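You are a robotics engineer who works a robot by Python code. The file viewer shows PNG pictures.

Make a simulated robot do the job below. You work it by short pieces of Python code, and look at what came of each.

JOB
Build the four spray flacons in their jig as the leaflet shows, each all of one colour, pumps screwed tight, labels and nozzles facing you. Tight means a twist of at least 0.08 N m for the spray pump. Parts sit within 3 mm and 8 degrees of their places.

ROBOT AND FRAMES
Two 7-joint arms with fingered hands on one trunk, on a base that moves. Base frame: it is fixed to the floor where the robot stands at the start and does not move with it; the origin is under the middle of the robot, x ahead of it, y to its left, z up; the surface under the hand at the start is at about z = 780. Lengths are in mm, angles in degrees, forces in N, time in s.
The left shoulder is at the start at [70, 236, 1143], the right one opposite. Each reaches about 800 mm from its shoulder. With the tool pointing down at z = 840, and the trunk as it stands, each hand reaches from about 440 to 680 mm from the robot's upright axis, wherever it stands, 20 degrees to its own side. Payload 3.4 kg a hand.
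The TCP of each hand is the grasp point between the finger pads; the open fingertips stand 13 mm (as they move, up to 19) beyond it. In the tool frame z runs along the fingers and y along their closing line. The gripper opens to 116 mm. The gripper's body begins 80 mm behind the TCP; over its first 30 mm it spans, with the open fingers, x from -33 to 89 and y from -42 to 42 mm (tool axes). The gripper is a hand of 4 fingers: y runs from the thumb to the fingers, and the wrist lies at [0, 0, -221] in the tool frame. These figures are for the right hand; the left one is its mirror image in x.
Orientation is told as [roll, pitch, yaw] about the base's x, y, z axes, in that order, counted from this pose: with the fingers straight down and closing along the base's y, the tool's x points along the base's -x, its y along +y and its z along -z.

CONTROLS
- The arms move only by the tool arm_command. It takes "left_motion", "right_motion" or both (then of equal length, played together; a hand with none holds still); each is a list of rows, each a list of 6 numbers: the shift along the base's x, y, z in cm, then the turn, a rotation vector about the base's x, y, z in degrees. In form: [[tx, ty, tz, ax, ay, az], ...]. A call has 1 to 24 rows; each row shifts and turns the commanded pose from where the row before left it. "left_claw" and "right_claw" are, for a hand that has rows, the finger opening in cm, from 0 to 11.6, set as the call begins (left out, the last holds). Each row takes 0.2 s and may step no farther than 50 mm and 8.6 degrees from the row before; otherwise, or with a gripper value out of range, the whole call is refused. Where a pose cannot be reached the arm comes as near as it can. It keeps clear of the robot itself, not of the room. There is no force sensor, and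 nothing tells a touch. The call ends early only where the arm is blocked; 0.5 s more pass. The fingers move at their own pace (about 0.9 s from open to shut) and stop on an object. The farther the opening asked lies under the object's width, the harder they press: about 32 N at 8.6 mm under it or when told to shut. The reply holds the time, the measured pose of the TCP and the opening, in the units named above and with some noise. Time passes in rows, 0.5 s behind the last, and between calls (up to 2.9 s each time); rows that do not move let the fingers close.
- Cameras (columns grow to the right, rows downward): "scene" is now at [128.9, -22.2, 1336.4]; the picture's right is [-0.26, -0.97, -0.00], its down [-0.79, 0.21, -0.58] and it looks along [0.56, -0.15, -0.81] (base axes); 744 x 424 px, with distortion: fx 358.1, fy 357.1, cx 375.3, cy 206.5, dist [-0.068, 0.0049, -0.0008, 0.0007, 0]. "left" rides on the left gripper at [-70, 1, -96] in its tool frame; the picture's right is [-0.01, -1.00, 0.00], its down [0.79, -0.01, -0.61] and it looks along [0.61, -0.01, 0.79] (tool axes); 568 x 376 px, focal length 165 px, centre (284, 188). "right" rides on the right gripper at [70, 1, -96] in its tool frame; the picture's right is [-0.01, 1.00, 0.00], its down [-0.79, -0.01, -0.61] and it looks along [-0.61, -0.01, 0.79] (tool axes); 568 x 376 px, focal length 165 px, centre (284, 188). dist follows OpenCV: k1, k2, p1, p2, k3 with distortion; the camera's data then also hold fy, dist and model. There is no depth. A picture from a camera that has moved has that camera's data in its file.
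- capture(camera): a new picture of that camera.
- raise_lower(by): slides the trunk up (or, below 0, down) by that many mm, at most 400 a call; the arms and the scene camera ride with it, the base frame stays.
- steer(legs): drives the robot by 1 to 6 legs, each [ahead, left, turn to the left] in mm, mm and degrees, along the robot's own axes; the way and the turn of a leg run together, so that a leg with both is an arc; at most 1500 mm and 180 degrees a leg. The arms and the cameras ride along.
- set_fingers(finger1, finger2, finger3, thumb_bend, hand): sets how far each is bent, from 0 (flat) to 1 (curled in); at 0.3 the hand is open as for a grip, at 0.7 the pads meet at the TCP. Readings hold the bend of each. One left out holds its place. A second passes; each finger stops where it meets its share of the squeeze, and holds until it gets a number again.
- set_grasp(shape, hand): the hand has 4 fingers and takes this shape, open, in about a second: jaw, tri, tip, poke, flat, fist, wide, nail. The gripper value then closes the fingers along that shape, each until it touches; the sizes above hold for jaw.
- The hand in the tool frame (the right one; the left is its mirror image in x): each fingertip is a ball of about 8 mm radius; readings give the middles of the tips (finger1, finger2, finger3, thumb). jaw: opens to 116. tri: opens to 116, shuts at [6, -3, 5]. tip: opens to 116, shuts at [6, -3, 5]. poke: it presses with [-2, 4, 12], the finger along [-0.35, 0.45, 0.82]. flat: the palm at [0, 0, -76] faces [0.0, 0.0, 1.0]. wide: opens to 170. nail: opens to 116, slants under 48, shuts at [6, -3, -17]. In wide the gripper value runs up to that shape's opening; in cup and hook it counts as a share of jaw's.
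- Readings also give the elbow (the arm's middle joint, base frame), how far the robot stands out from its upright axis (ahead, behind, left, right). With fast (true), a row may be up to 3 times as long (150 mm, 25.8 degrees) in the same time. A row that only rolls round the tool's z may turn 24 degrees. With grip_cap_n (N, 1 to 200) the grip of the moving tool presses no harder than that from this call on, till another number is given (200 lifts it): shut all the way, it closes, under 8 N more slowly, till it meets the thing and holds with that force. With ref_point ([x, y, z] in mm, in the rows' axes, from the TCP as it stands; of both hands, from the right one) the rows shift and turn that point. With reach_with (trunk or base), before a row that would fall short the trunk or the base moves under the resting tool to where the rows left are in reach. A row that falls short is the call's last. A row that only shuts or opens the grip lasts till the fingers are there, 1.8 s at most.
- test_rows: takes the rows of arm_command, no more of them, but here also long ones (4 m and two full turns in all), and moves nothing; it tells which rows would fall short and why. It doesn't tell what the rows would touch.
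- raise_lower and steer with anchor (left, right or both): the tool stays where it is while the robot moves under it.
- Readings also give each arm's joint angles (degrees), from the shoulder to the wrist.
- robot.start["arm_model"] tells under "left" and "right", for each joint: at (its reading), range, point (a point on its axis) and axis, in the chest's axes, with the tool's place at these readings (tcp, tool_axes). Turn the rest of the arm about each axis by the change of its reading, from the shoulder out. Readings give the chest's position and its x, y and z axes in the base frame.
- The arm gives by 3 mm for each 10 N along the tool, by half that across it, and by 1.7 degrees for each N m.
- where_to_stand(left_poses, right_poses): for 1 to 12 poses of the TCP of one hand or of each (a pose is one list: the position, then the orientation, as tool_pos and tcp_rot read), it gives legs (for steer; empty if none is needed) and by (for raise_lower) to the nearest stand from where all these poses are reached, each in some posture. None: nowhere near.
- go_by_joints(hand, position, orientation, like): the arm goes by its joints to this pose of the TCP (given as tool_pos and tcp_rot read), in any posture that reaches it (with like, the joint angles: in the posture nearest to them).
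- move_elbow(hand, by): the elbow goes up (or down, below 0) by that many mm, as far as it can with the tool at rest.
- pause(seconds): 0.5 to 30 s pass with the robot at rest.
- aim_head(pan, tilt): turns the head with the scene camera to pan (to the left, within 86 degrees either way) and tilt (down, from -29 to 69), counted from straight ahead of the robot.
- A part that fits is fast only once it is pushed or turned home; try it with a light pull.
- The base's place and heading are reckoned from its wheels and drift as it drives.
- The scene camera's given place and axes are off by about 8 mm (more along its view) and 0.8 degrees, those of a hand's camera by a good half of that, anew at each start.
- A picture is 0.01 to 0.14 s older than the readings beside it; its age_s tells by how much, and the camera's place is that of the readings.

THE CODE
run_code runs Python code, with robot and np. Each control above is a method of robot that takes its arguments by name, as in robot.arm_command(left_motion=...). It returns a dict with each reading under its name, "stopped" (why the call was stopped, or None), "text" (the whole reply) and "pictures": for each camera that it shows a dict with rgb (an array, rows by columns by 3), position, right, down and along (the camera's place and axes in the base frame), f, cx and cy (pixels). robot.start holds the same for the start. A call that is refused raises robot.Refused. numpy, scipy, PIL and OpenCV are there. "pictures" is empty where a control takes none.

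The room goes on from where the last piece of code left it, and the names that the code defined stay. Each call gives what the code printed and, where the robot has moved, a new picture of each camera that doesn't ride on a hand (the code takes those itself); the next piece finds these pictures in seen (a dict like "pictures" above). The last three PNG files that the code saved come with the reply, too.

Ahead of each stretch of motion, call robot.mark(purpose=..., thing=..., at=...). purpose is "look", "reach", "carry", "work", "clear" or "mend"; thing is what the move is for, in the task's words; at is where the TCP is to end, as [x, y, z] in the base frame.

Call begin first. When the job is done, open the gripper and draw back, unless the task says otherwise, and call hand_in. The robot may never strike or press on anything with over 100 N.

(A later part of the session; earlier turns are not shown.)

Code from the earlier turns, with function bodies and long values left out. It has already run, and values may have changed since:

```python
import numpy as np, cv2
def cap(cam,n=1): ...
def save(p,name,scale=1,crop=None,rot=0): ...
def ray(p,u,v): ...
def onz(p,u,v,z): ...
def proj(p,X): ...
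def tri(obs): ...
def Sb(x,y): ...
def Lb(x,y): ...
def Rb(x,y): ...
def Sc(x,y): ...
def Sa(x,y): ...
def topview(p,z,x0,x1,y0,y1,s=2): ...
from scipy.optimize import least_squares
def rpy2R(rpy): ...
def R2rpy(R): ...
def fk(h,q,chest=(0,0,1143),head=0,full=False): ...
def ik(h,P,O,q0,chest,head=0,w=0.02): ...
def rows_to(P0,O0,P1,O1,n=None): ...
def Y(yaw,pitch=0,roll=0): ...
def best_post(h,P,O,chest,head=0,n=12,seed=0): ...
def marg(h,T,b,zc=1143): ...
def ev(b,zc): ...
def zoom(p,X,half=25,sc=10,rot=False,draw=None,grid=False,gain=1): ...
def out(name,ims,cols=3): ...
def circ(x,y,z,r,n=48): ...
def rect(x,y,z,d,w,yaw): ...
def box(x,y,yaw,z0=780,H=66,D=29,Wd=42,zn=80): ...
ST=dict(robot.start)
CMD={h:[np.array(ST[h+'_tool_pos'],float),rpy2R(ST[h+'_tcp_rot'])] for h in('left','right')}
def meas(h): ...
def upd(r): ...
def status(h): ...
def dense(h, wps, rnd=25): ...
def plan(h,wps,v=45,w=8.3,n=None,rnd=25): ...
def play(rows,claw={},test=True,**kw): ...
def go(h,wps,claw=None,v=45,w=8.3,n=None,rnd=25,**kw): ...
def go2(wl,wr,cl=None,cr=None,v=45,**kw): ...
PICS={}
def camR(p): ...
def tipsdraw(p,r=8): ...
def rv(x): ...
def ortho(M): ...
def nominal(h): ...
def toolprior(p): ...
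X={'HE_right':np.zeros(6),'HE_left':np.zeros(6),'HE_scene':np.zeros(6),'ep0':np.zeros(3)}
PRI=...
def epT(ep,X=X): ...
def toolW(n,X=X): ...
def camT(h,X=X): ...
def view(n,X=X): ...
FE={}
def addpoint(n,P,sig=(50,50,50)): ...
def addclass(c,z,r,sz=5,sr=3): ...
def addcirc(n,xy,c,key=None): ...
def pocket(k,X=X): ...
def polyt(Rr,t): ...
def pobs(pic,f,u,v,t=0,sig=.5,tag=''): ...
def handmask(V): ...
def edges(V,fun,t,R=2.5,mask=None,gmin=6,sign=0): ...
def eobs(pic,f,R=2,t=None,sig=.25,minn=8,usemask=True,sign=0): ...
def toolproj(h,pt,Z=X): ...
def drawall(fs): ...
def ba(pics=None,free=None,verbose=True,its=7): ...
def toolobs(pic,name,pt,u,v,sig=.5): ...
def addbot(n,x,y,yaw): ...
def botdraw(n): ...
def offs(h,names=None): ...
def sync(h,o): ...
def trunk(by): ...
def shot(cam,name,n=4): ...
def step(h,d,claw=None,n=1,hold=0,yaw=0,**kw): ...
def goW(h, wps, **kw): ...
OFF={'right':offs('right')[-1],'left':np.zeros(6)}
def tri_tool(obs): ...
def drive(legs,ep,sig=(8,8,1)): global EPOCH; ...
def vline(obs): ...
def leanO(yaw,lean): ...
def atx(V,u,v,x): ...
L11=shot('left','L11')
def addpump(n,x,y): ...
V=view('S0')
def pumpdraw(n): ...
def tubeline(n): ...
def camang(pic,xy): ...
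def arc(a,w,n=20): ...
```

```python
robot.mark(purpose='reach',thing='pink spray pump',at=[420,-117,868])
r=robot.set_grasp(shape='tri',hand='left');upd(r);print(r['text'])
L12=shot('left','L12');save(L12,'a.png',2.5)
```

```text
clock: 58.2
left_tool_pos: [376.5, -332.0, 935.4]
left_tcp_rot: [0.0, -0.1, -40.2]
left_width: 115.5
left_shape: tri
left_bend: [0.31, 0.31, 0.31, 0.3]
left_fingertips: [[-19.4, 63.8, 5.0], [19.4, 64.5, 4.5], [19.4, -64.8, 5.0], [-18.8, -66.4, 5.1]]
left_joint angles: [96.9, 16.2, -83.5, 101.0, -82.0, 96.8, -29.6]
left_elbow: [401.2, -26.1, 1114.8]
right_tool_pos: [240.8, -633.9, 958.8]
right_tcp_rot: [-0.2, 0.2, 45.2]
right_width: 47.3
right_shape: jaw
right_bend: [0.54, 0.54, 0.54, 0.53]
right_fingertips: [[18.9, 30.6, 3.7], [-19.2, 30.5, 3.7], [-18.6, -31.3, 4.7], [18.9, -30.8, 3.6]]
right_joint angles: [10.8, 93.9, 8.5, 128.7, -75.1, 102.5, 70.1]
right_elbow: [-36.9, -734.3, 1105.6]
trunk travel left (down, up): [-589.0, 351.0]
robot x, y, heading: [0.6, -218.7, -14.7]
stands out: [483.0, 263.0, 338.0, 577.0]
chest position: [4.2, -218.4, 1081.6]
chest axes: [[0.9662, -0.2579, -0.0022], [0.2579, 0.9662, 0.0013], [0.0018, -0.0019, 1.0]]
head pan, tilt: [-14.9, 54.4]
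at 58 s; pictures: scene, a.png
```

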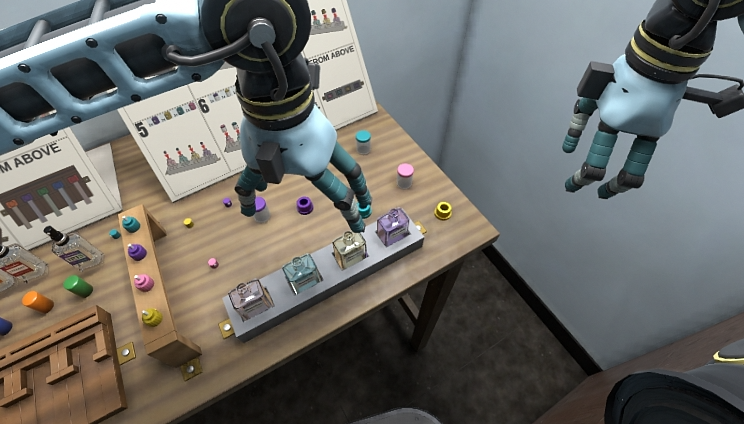

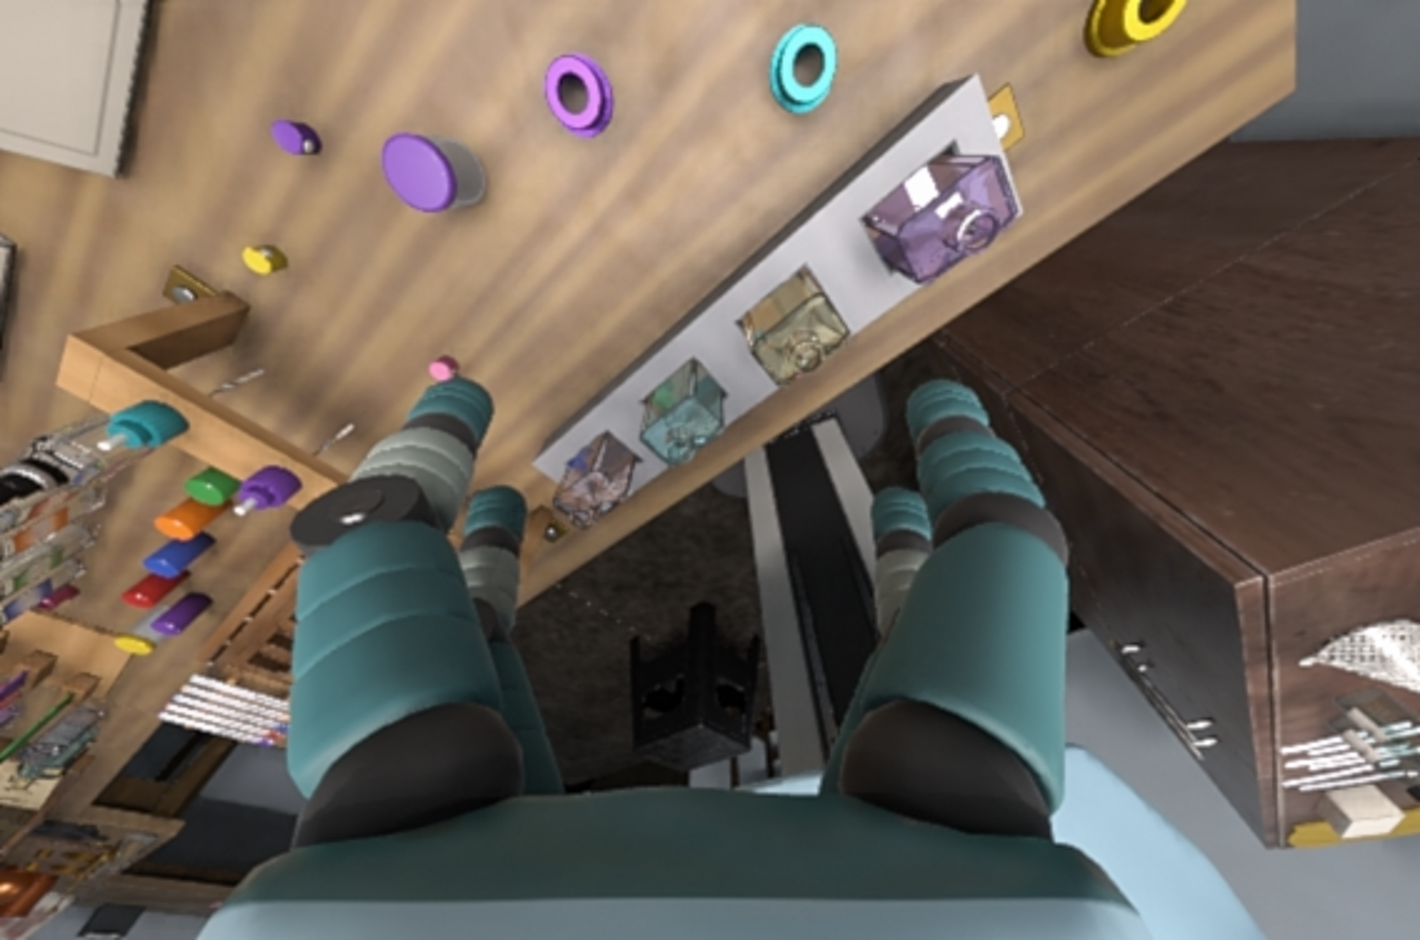

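```python
OFF['left']=np.array([.5,-.3,0,0,0,-.2])
p=X['pTeal']
robot.mark(purpose='reach',thing='teal spray pump',at=[p[0]+19,p[1],868])
goW('left',[([470,-210,940],Y(70)),([p[0]+19,p[1],915],Y(180))],claw=34,w=14,fast=True)
print(ST['left_fingertips'],ST['left_bend'])
L13=shot('left','L13');S23=shot('scene','S23')
save(L13,'a.png',2.5)
```

```text
left pos [ 540.5 -114.6  915.7] rot [  -0.1   -0.6 -179.7] w 33.9 | meas-cmd [2.19 1.43 0.7 ] [0.1, 0.6, -0.11] 
   q [ 99.1  51.5 -92.3  96.4 -83.4  94.4 150.4] elbow [ 366.1  135.4 1113.4] chest [   2.7 -216.2 1084. ] t 62.1
[[-18.8, 25.3, 5.0], [18.2, 25.1, 5.0], [19.4, -25.1, 5.5], [-19.4, -25.2, 5.1]] [0.58, 0.58, 0.58, 0.58]
at 62 s; pictures: scene, a.png
```

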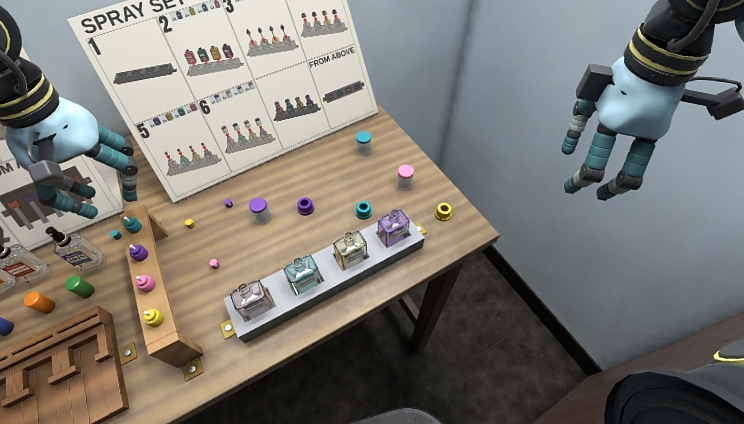

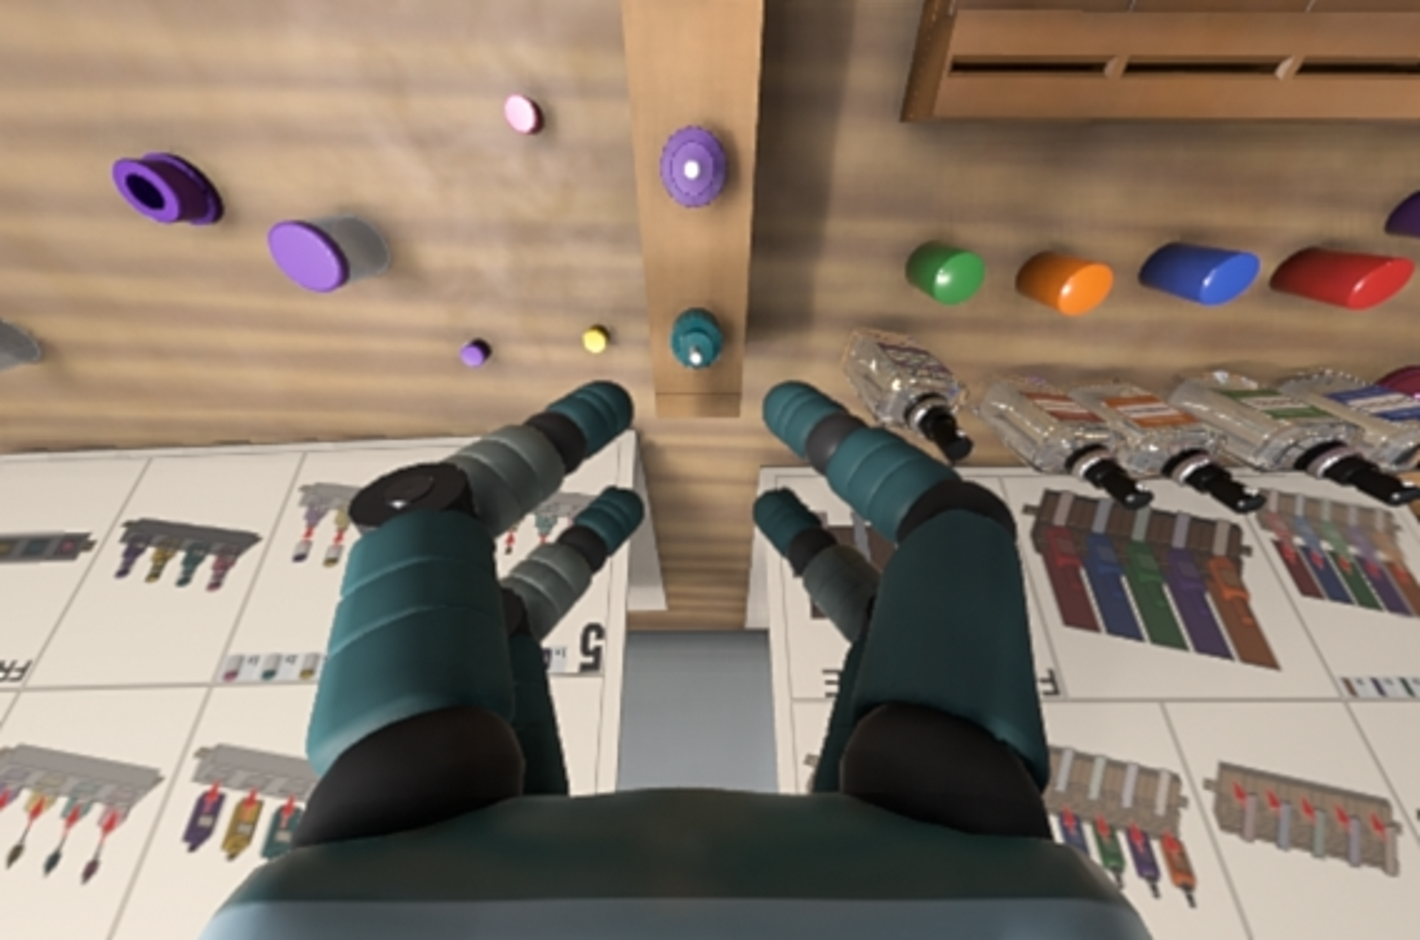

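```python
def pumpobs(pic,n,R=1.5,full=True):
    a=camang(pic,X[n]);k=eobs(pic,n+'B',R,t=arc(a,75))
    V=view(pic);c=proj(V,[*X[n],X['cPump'][3]])[0]
    u0,v0=int(round(c[0])),int(round(c[1]))
    if 5<u0<V['rgb'].shape[1]-6 and 5<v0<V['rgb'].shape[0]-6:
        w=V['rgb'][v0-4:v0+5,u0-4:u0+5].min(2);w=np.clip(w-(w.max()*.75+np.median(w)*.25),0,None)
        yy,xx=np.mgrid[v0-4:v0+5,u0-4:u0+5];pobs(pic,n+'M.c',(w*xx).sum()/w.sum(),(w*yy).sum()/w.sum(),0,.35)
    return k
for f in('capPur','colPurH','actPink','actYel','actPur'): print(eobs('L13',f,1.5),end=' ')
pumpobs('L13','pTeal');pumpobs('L13','pPur')
_=ba(verbose=['pTeal','pPur','ep2'])
print(toolW('L13')[0],R2rpy(toolW('L13')[1]),offs('left')[-3:])
OFF['left']=offs('left')[-1]*[1,1,1,.5,.5,.5]+[0,0,-1,0,0,0]
p=X['pTeal']
goW('left',[([p[0]+19,p[1],868.7],Y(180))],v=20)
L14=shot('left','L14')
for f in('capPur','actPink','actYel','actPur'): print(eobs('L14',f,1.5),end=' ')
pumpobs('L14','pTeal',2);pumpobs('L14','pPur',2)
_=ba(verbose=['pTeal','pPur','ep2'])
P,O=toolW('L14');print(P,R2rpy(O),'pump in tool',O.T@(np.r_[X['pTeal'],864]-P))
out('a.png',[zoom(view('L14'),(279,170),45,11,draw=pumpdraw('pTeal')+tipsdraw(view('L14')))])
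```

```text
32 32 26 32 32 HE_scene [ 5.1  -3.38 12.41 -0.1   0.14  0.22] +- [0.6  0.7  0.61 0.07 0.06 0.05]
HE_left [-3.41 -2.96  2.4   0.15 -0.04 -0.06] +- [0.28 0.22 0.42 0.05 0.05 0.06]
HE_right [-0.11  1.41  0.64  0.26  0.08 -0.25] +- [0.27 0.23 0.41 0.05 0.04 0.05]
ep2 [ 0.9   1.99 -0.21] +- [0.44 0.53 0.06]
pTeal [ 520.53 -116.53] +- [0.23 0.26]
pPur [ 470.51 -116.85] +- [0.22 0.25]
L10 med 0.17 [0.4  0.13 0.34 0.02 0.02 0.03] [('capPink', 0.8)]
L11 med 0.18 [-0.22 -0.17 -0.14 -0.01 -0.    0.02] [('capPur', 0.7)]
S22 med 0.09 [ 0.36 -0.01  0.05  0.   -0.03 -0.04] []
L13 med 0.16 [-0.27 -0.03 -0.19 -0.    0.01 -0.05] [('pPurB', 0.6)]
[ 540.96 -115.02  916.21] [  -0.08   -0.64 -179.97] [[ 0.94 -1.6   0.83 -0.16 -0.08 -0.42]
 [ 1.34 -1.85  1.12 -0.15 -0.07 -0.43]
 [ 2.17  0.97  1.21  0.08  0.64 -0.18]]
left pos [ 539.3 -116.5  868.4] rot [  -0.4    0.2 -179.9] w 33.9 | meas-cmd [ 2.41  1.05 -0.09] [0.44, 0.12, -0.19] 
   q [ 94.4  51.9 -94.5  98.4 -87.7  88.9 151.5] elbow [ 366.6  136.9 1095.2] chest [   2.7 -216.2 1084. ] t 63.3
32 32 11 32 HE_scene [ 5.11 -3.24 12.4  -0.08  0.14  0.21] +- [0.6  0.7  0.61 0.07 0.06 0.05]
HE_left [-3.35 -2.96  2.49  0.14 -0.03 -0.07] +- [0.26 0.21 0.41 0.05 0.05 0.05]
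HE_right [-0.11  1.38  0.66  0.25  0.07 -0.26] +- [0.27 0.23 0.4  0.05 0.04 0.05]
ep2 [ 0.98  1.98 -0.22] +- [0.42 0.51 0.05]
pTeal [ 520.52 -116.59] +- [0.23 0.25]
pPur [ 470.4  -116.93] +- [0.21 0.24]
L11 med 0.19 [-0.21 -0.19 -0.08 -0.01  0.    0.02] [('capPur', 0.7)]
S22 med 0.09 [ 0.36 -0.01  0.05  0.   -0.03 -0.04] []
L13 med 0.15 [-0.44  0.1  -0.15  0.01 -0.   -0.05] []
L14 med 0.26 [ 0.17 -0.21 -0.26 -0.02  0.01 -0.03] []
[ 539.26 -117.    868.55] [ -0.31   0.09 179.94] pump in tool [-18.74  -0.36   4.52]
at 63 s; pictures: scene, a.png
```

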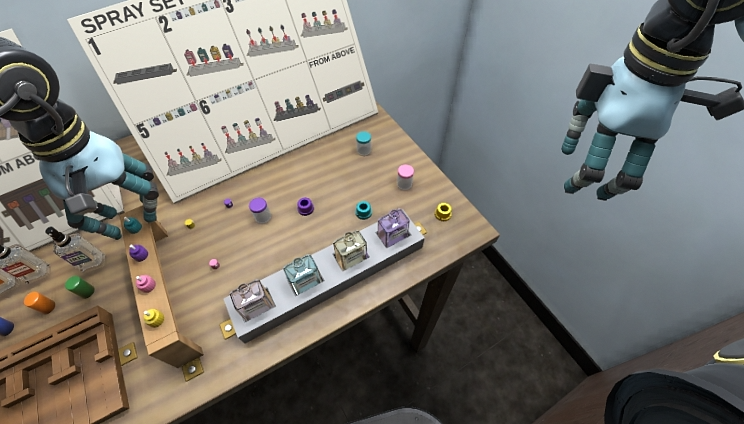

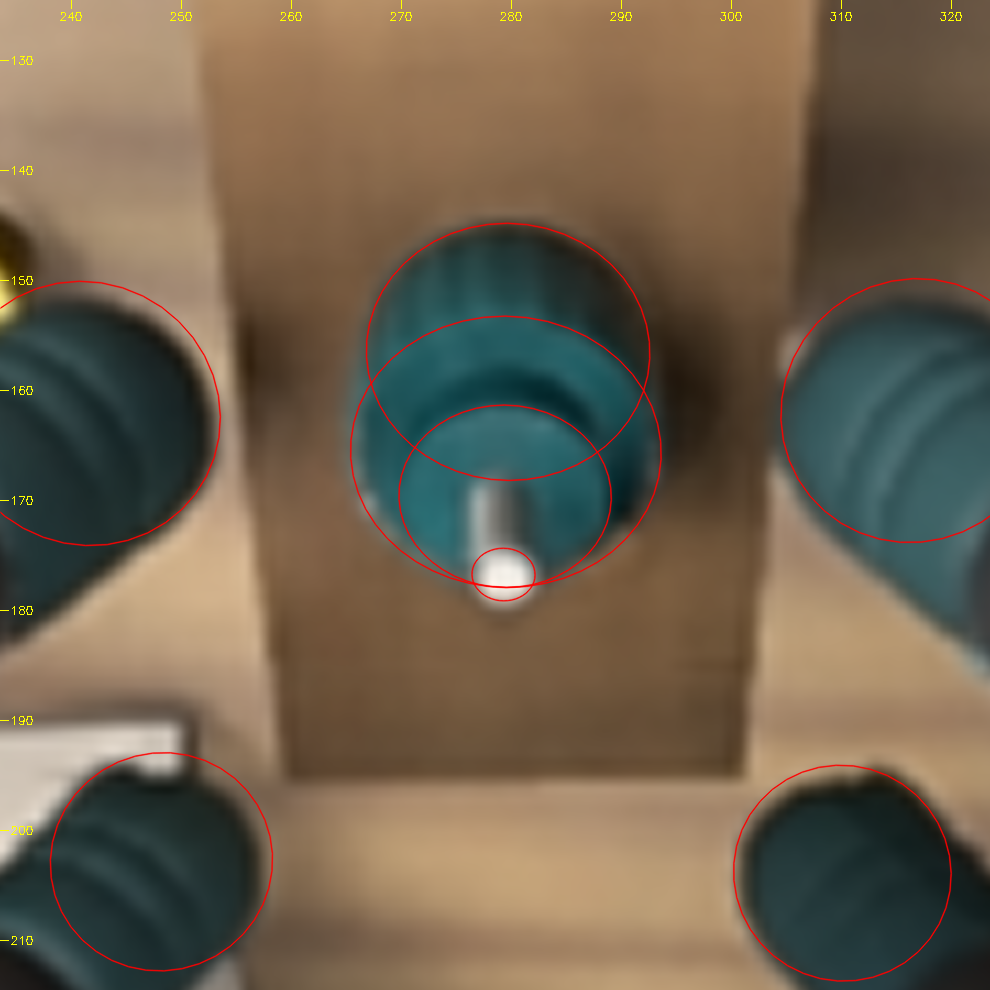

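```python
step('left',[.2,.3,0],claw=0,n=1,hold=3,grip_cap_n=16)
L15=shot('left','L15')
robot.mark(purpose='carry',thing='teal spray pump',at=[370,-306,874])
P=CMD['left'][0]
go('left',[(P+[0,0,70],None)],v=20)
print(ST['left_fingertips'],ST['left_bend'])
L16=shot('left','L16');S24=shot('scene','S24')
out('a.png',[zoom(view(n),(279,160),50,9) for n in('L15','L16')])
out('b.png',[zoom(view('S24'),(520,-117,910),40,12)])
```

```text
left pos [ 539.3 -116.5  868.5] rot [  -0.3    0.1 -179.7] w 11.1 | meas-cmd [2.21 0.75 0.01] [0.34, 0.22, 0.01] 
   q [ 94.4  51.9 -94.4  98.4 -87.7  88.8 151.5] elbow [ 365.8  132.1 1097.5] chest [   2.7 -216.2 1084. ] t 65.3
   tips [[-19.6, 14.8, 3.7], [19.2, 4.2, 4.4], [19.2, -5.8, 3.8], [-19.3, -14.7, 3.1]] bend [0.66, 0.72, 0.71, 0.64]
left pos [ 539.7 -117.   938.4] rot [  -0.3    0.1 -179.7] w 11.0 | meas-cmd [ 2.61  0.25 -0.09] [0.34, 0.22, 0.01] 
   q [102.7  50.9 -92.6  96.3 -81.5  96.4 150.9] elbow [ 362.4  129.3 1120.9] chest [   3.9 -216.6 1081.1] t 66.7
[[-19.6, 14.8, 3.7], [19.2, 4.2, 4.4], [19.2, -5.8, 3.8], [-19.4, -14.0, 2.3]] [0.66, 0.72, 0.71, 0.64]
at 67 s; pictures: scene, a.png, b.png
```

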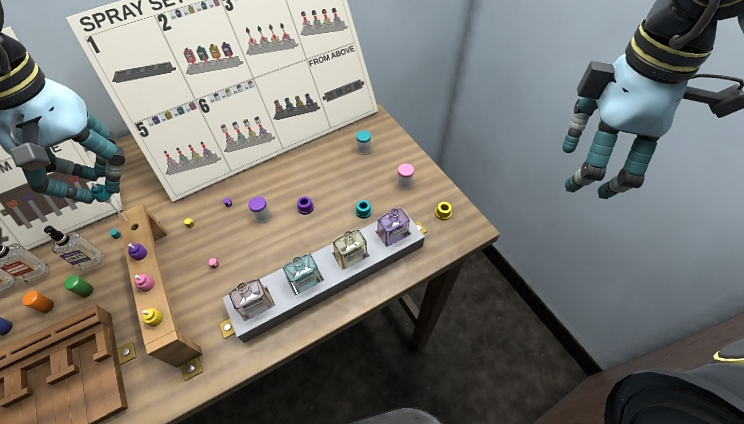

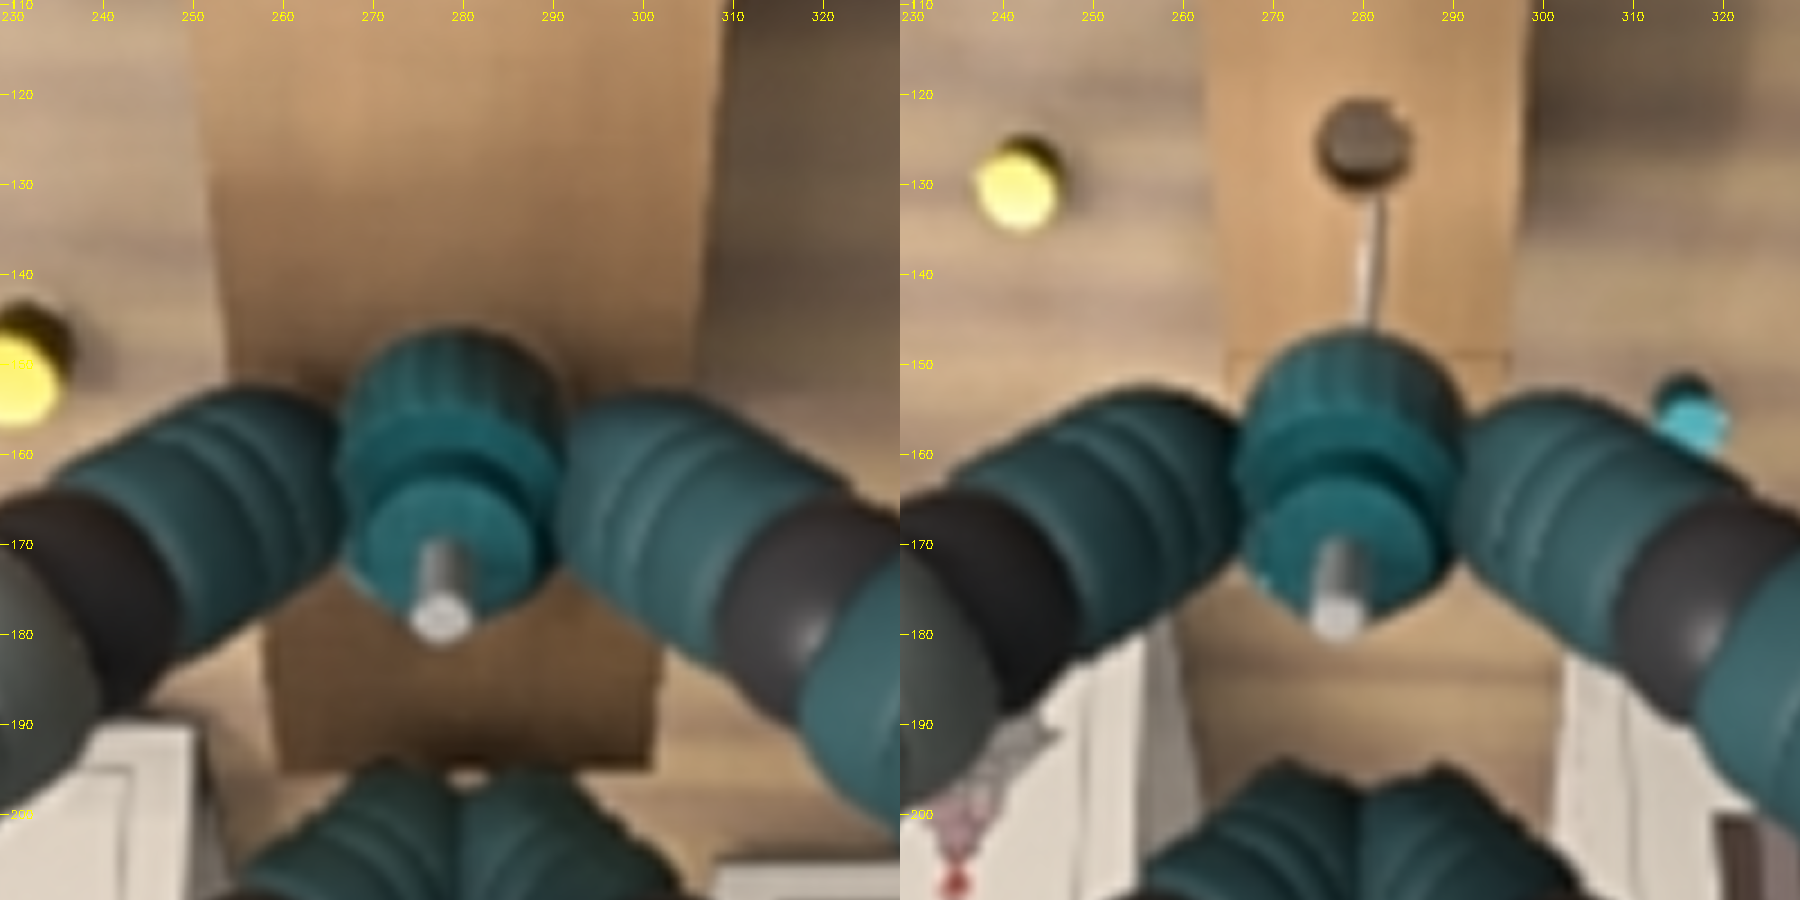

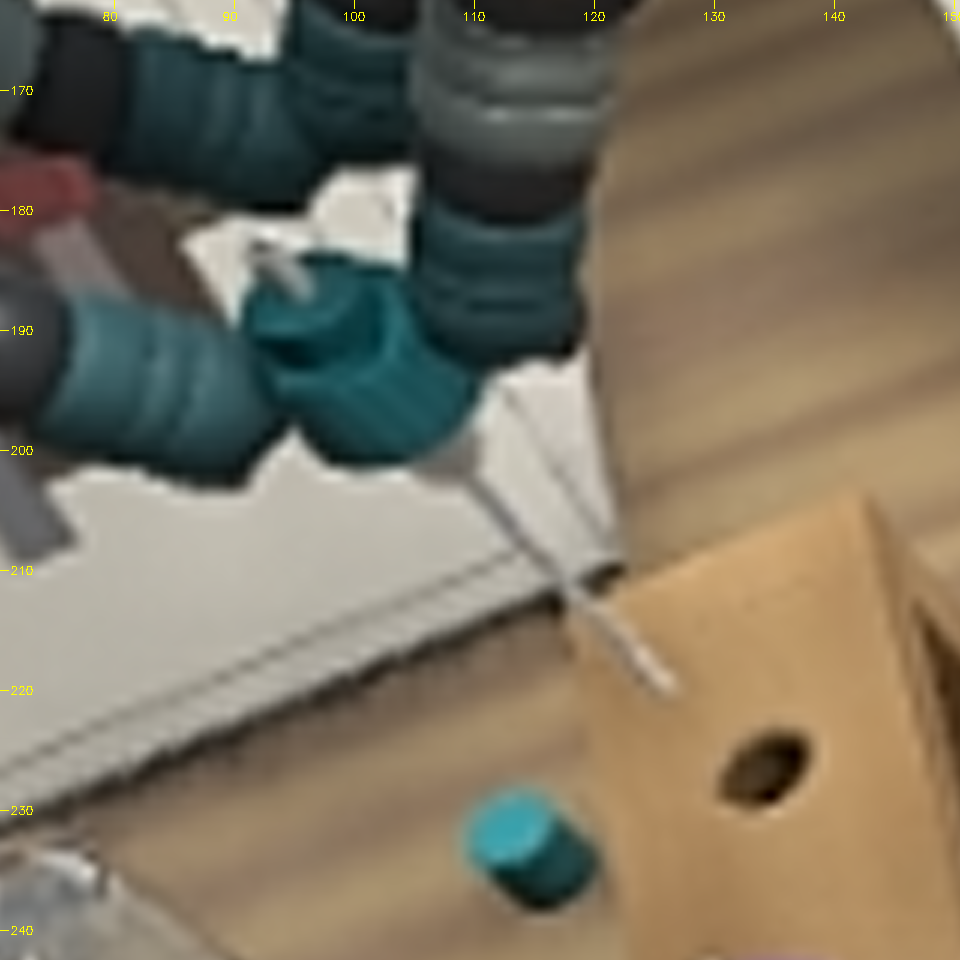

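```python
def tview(n,handpic):
    V=view(n);P,O=toolW(handpic);q=dict(V)
    q['position']=O.T@(V['position']-P)
    for k in('right','down','along'): q[k]=O.T@V[k]
    if n==handpic: q['tool']=(np.zeros(3),np.eye(3))
    else: q.pop('tool',None)
    return q
def hframe(H):
    # H: x,y,z of the part's foot in the tool frame, tilts; the part's up axis
    up=np.array([np.tan(np.radians(H[3])),np.tan(np.radians(H[4])),-1]);up/=np.linalg.norm(up)
    e1=np.array([1,0,0.])-up*up[0];e1/=np.linalg.norm(e1);return np.array(H[:3]),e1,np.cross(e1,up),up
def hcirc(H,h,r,t):
    o,e1,e2,up=hframe(H);t=np.atleast_1d(t);return o+h*up+r*(np.outer(np.cos(t),e1)+np.outer(np.sin(t),e2))
def hpt(H,h): o,e1,e2,up=hframe(H);return o+np.multiply.outer(h,up)
def fitheld(H0,sig,circs,points=(),lines=(),R=2,its=3,quiet=False):
    # circs: (view,h,r,t[,sign]); points: (view,h,u,v,sig); lines: (view,h0,h1,u,v,sig)
    H=np.array(H0,float)
    for it in range(its):
        E=[]
        for c in circs:
            V,h,r,t=c[:4];tt,uv,n=edges(V,lambda t:hcirc(H,h,r,t),t,R if it==0 else 1.3,None,sign=c[4] if len(c)>4 else 0);E.append((V,h,r,tt,uv,n))
        def f(x):
            o=[((proj(V,hcirc(x,h,r,tt))-uv)*n).sum(1)/.3*min(1,6/max(1,len(tt)))**.5 for V,h,r,tt,uv,n in E if len(tt)]
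            o+=[(proj(V,hpt(x,h))[0]-[u,v])/s for V,h,u,v,s in points]
            for V,h0,h1,u,v,s in lines:
                a,b=proj(V,hpt(x,np.array([h0,h1])));d=(b-a)/np.linalg.norm(b-a);o.append([(d[0]*(v-a[1])-d[1]*(u-a[0]))/s])
            return np.concatenate(o+[(x-H0)/sig])
        s=least_squares(f,H,loss='soft_l1');H=s.x
    sd=np.sqrt(np.diag(np.linalg.inv(s.jac.T@s.jac)))
    if not quiet: print('held',H,'+-',sd,'med',np.median(abs(s.fun)).round(2))
    return H
def bright(V,c,w=4):
    u0,v0=int(round(c[0])),int(round(c[1]));a=V['rgb'][v0-w:v0+w+1,u0-w:u0+w+1].min(2);a=np.clip(a-(a.max()*.75+np.median(a)*.25),0,None)
    yy,xx=np.mgrid[v0-w:v0+w+1,u0-w:u0+w+1];return (a*xx).sum()/a.sum(),(a*yy).sum()/a.sum()
TH=np.linspace(0,2*np.pi,49)
def heldpumpdraw(H): return [hcirc(H,0,9.1,TH),hcirc(H,13,9.1,TH),hcirc(H,17.7,6.1,TH),hcirc(H,25.4,1.9,TH),(hpt(H,np.array([-1,-53.])),(0,255,0))]
for f in('capPur','actPink','actYel','actPur','colPurH'): eobs('L16',f,1.5)
pumpobs('L16','pPur')
for f in('jigtop','capPink','capTeal','capPur','actPink','actYel'): eobs('S24',f,1.3)
_=ba(verbose=False,pics=['L16','S24'],free=[])
VL=tview('L16','L16');VS=tview('S24','L16')
Hp=fitheld([-18.7,0,13,0,0],np.array([1,1,1,3,3]),[(VL,0,9.1,arc(np.pi,60)),(VL,17.7,6.1,arc(np.pi,100))],[(VL,25.4,277.3,178.2,.3),(VS,25.4,92.7,183,.7)],[(VL,-53,0,281.3,135,.4),(VL,-53,0,280.3,145,.4),(VS,-53,0,126.3,220,.4),(VS,-53,0,112,205,.4)])
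print('tube end',hpt(Hp,-53))
out('a.png',[zoom(VL,(279,160),40,11,draw=heldpumpdraw(Hp)),zoom(VS,(110,200),30,15,draw=heldpumpdraw(Hp))])
```

```text
held [-18.04   0.07  12.97   0.47   1.53] +- [0.3  0.09 0.71 0.57 0.23] med 0.16
tube end [-18.47  -1.34  65.95]
at 67 s; pictures: a.png
```

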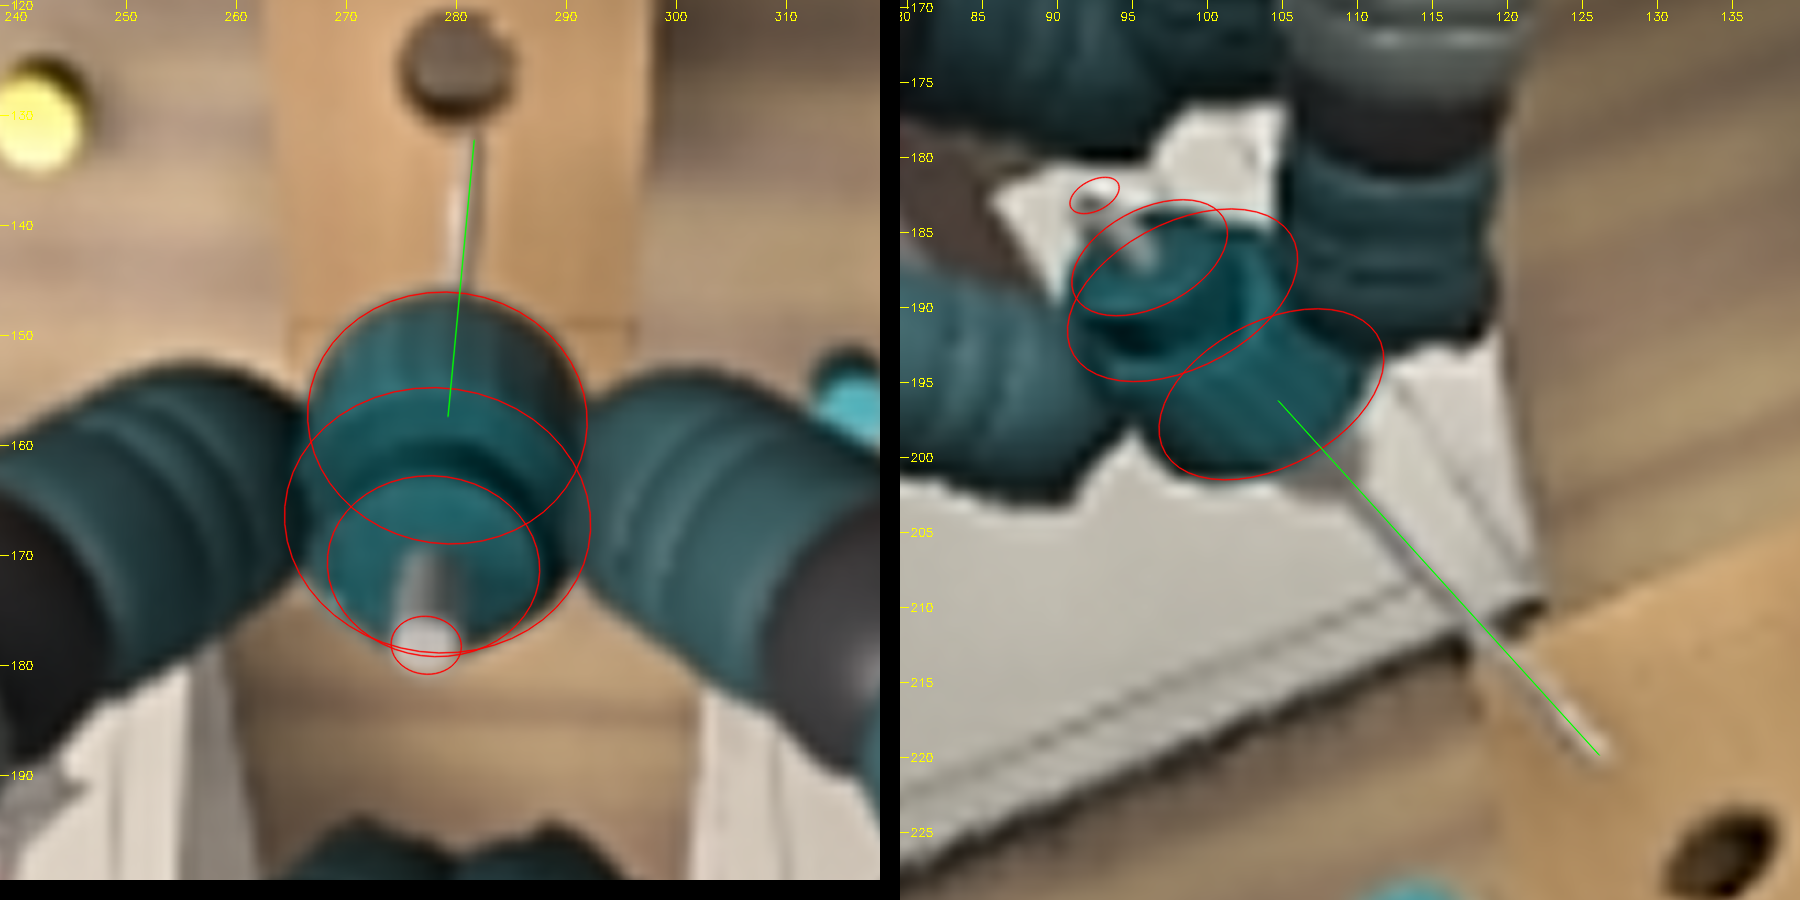

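```python
def toolpose(H,Pw,yaw,k=1.):
    H=np.array(H,float).copy();H2=H.copy();H2[3:5]*=k
    o,e1,e2,up=hframe(H2)
    Rl=np.stack([e1,np.cross(-up,e1),-up],1)   # part-aligned tool axes in the tool frame
    O=Y(yaw)@Rl.T;return np.array(Pw,float)-O@H[:3],O
def partW(H,pic,h=0):
    P,O=toolW(pic);return P+O@hpt(H,h)
pk=pocket(1);print(pk)
OFF['left']=np.array([1.5,-.3,.3,0,.2,-.2])
T1=toolpose(Hp,[pk[0],pk[1],922],150)
robot.mark(purpose='carry',thing='teal spray pump',at=list(T1[0].round()))
P=toolW('L16')[0]
goW('left',[(P+[-25,-40,8],None),(T1[0]+[8,8,12],T1[1]),T1],v=42)
L17=shot('left','L17');S25=shot('scene','S25')
def stdobs(pic,R=1.5):
    V=view(pic);m=handmask(V);got=[]
    for f in LIVE:
        c=FE[f+'.c'][1](X,[0]) if f+'.c' in FE else None
        if c is not None:
            uv=proj(V,c)[0];d=(c[0]-V['position'])@V['along']
            if d<10 or not(8<uv[0]<m.shape[1]-8 and 8<uv[1]<m.shape[0]-8) or m[int(uv[1]),int(uv[0])]: continue
            if f.startswith('act') and 6*V['f']/d<3.2: continue
        if eobs(pic,f,R,minn=12)>=12: got.append(f)
    return got
LIVE=['jigtop','capPur','capTeal','capPink','capYel','colPurH','colTealH','colYelH','colPinkH','actPink','actYel','actPur']
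def loc(*pics,R=1.5):
    for it in range(2):
        g=[stdobs(p,R if it==0 else 1.2) for p in pics];Rr=ba(pics=pics,free=[],verbose=False,its=5)
    for p,gg in zip(pics,g):
        print(p,'d',X.get('d_'+p),'med %.2f'%np.median(abs(np.concatenate([Rr[k] for k in Rr if k[0]==p]))) if gg else '',gg)
loc('L17','S25')
VL=tview('L17','L17');VS=tview('S25','L17')
print('foot',partW(Hp,'L17'),'tube end',partW(Hp,'L17',-53))
def neckdraw(k): return [(circ(*pocket(k)[:2],862,6.8),(0,0,255)),(circ(*pocket(k)[:2],862,4.7),(0,0,255))]
def heldW(L,pic):
    P,O=toolW(pic);return [(l[0]@O.T+P,l[1]) if isinstance(l,tuple) else l@O.T+P for l in L]
out('a.png',[zoom(view('L17'),(279,150),40,11,draw=heldW(heldpumpdraw(Hp),'L17')+neckdraw(1)),zoom(view('S25'),(pk[0],pk[1],890),30,15,draw=heldW(heldpumpdraw(Hp),'L17')+neckdraw(1))])
```

```text
[ 351.74 -296.9   811.  ]
left pos [ 366.9 -305.3  933.8] rot [  1.    0.6 150. ] w 10.7 | meas-cmd [ 0.73  0.48 -1.01] [0.4, -0.18, -0.41] 
   q [102.4  22.6 -88.5 108.8 -77.4  90.8 161.6] elbow [ 396.5    4.  1140.3] chest [   3.3 -219.1 1081.8] t 68.8
L17 d [ 0.73  0.02  0.41 -0.01 -0.05  0.01] med 0.11 ['jigtop', 'actPink', 'actYel']
S25 d [ 0.04 -0.04  0.08 -0.04 -0.03  0.02] med 0.12 ['jigtop', 'capPur', 'capTeal', 'capPink', 'colPurH', 'colTealH', 'colYelH', 'actPink', 'actYel', 'actPur']
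foot [ 351.69 -297.2   921.62] tube end [ 352.01 -296.9   868.62]
at 69 s; pictures: scene, a.png
```

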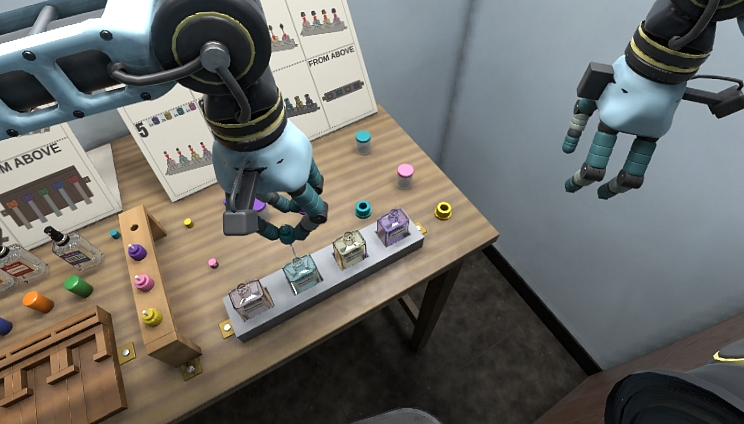

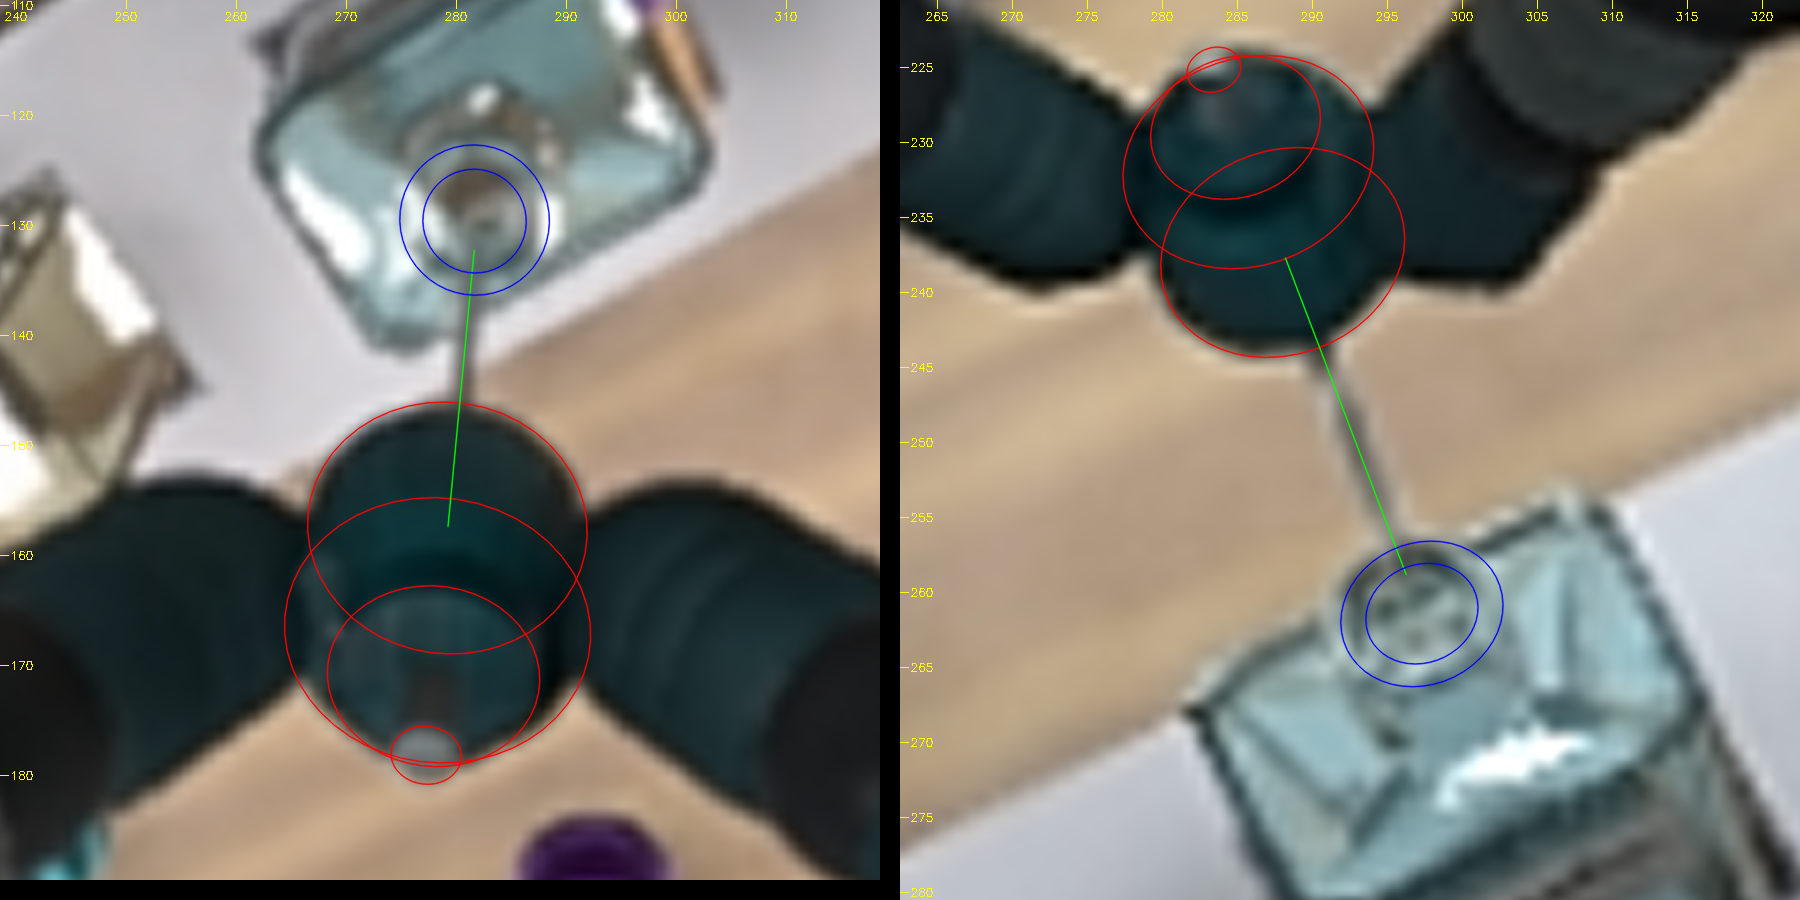

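```python
NECK={1:np.array([351.9,-296.3])}
robot.mark(purpose='carry',thing='teal spray pump',at=[367,-305,872])
d=np.r_[NECK[1]-partW(Hp,'L17')[:2],0]
go('left',[(CMD['left'][0]+d+[0,0,-46],None)],v=12)
L18=shot('left','L18');S26=shot('scene','S26');loc('L18','S26')
print('foot',partW(Hp,'L18'),R2rpy(toolW('L18')[1]))
def look(lp,sp,H,k,draw,z=870,half=36):
    out('a.png',[zoom(view(lp),(279,160),half,12,draw=heldW(draw(H),lp)+neckdraw(k),gain=1.2),zoom(view(sp),(*pocket(k)[:2],z),24,18,draw=heldW(draw(H),lp)+neckdraw(k),gain=1.2)])
look('L18','S26',Hp,1,heldpumpdraw)
```

```text
left pos [ 368.4 -306.2  889.9] rot [  1.2   0.5 150. ] w 10.7 | meas-cmd [ 2.02 -1.32  1.09] [0.27, 0.01, -0.41] 
   q [ 98.4  23.1 -92.6 110.7 -82.8  86.4 162.3] elbow [ 401.3    3.3 1122.8] chest [   3.4 -219.  1081.8] t 70.1
L18 d [ 0.1   0.82 -0.15  0.03  0.04  0.07] med 0.13 ['jigtop', 'actPink', 'actYel']
S26 d [ 0.06 -0.1   0.14 -0.04 -0.01  0.02] med 0.11 ['jigtop', 'capPur', 'capTeal', 'capPink', 'colTealH', 'colYelH', 'actPink', 'actYel', 'actPur']
foot [ 351.95 -296.59  876.44] [  1.24   0.49 149.89]
at 70 s; pictures: scene, a.png
```

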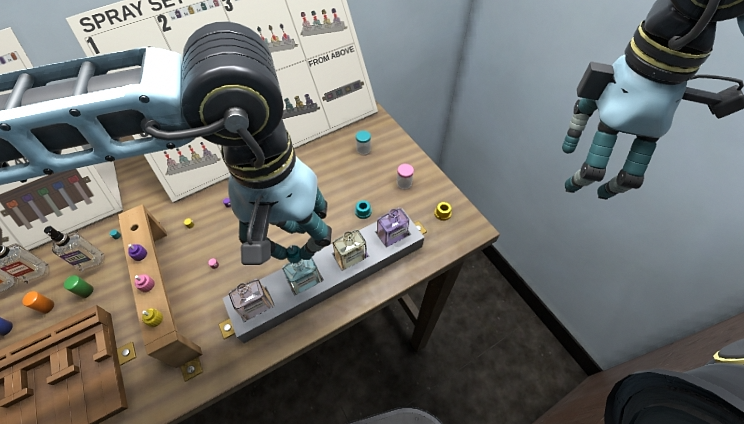

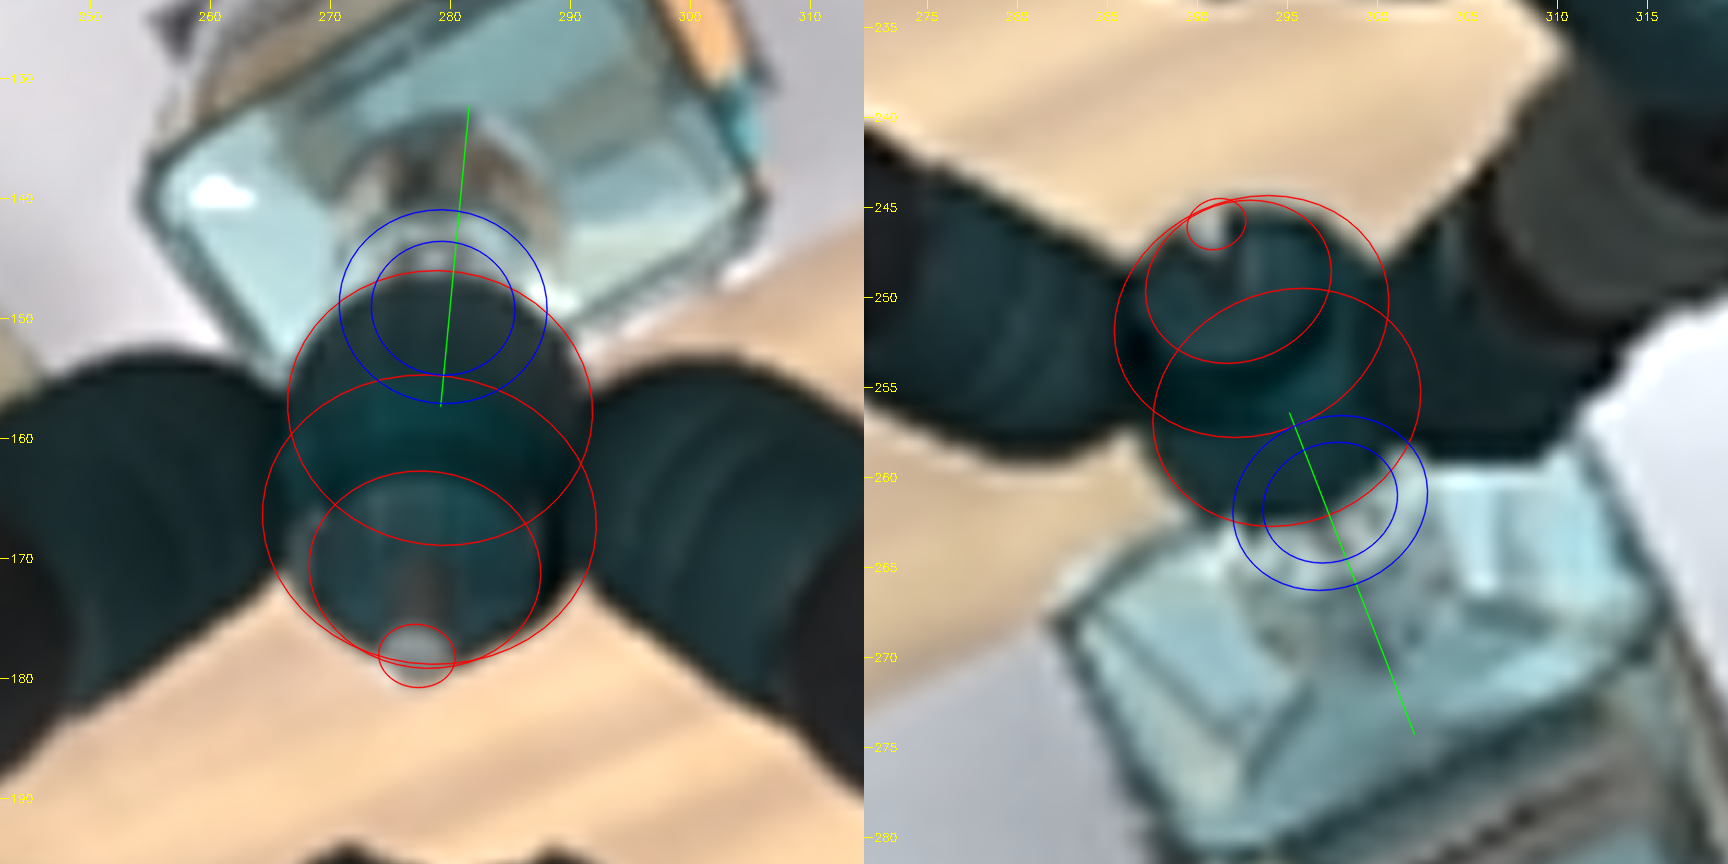

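```python
go('left',[(CMD['left'][0]+[0,.2,-19.5],None)],v=7)
L19=shot('left','L19');S27=shot('scene','S27');loc('L19','S27')
def refit(lp,H,quiet=False):
    VL=tview(lp,lp);u,v=bright(VL,proj(VL,hpt(H,25.4))[0],3)
    a=np.pi if PICS[lp]['cam']=='left' else 0
    return fitheld(H,np.array([.5,.5,1,1,1]),[(VL,0,9.1,arc(a,60)),(VL,17.7,6.1,arc(a,100))],[(VL,25.4,u,v,.5)],quiet=quiet)
H2=refit('L19',Hp)
print('foot',partW(Hp,'L19'),partW(H2,'L19'),R2rpy(toolW('L19')[1]),offs('left')[-3:])
look('L19','S27',Hp,1,heldpumpdraw)
```

```text
left pos [ 366.4 -305.6  872.4] rot [  1.2   0.5 150. ] w 10.8 | meas-cmd [ 0.02 -0.92  3.09] [0.27, 0.01, -0.41] 
   q [ 96.8  23.1 -94.2 110.9 -84.9  84.8 162.4] elbow [ 402.2    4.3 1108.8] chest [   2.8 -219.  1082. ] t 71.1
L19 d [ 0.38  0.37  0.14 -0.02  0.02  0.1 ] med 0.20 ['jigtop', 'actPink', 'actYel']
S27 d [ 0.19 -0.16  0.11 -0.04 -0.02  0.01] med 0.17 ['jigtop', 'capPur', 'capTeal', 'capPink', 'colTealH', 'colYelH', 'actPink', 'actYel', 'actPur']
held [-17.57   0.04  12.28   2.06   1.73] +- [0.39 0.16 0.97 0.77 0.57] med 0.37
foot [ 351.45 -296.5   859.  ] [ 351.88 -296.69  859.7 ] [  1.28   0.46 149.9 ] [[ 1.34 -0.75 -0.04  0.34 -0.14 -0.43]
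 [ 1.44 -0.99  0.75  0.24  0.04 -0.31]
 [ 0.95 -1.09  2.8   0.22  0.08 -0.3 ]]
at 71 s; pictures: scene, a.png
```

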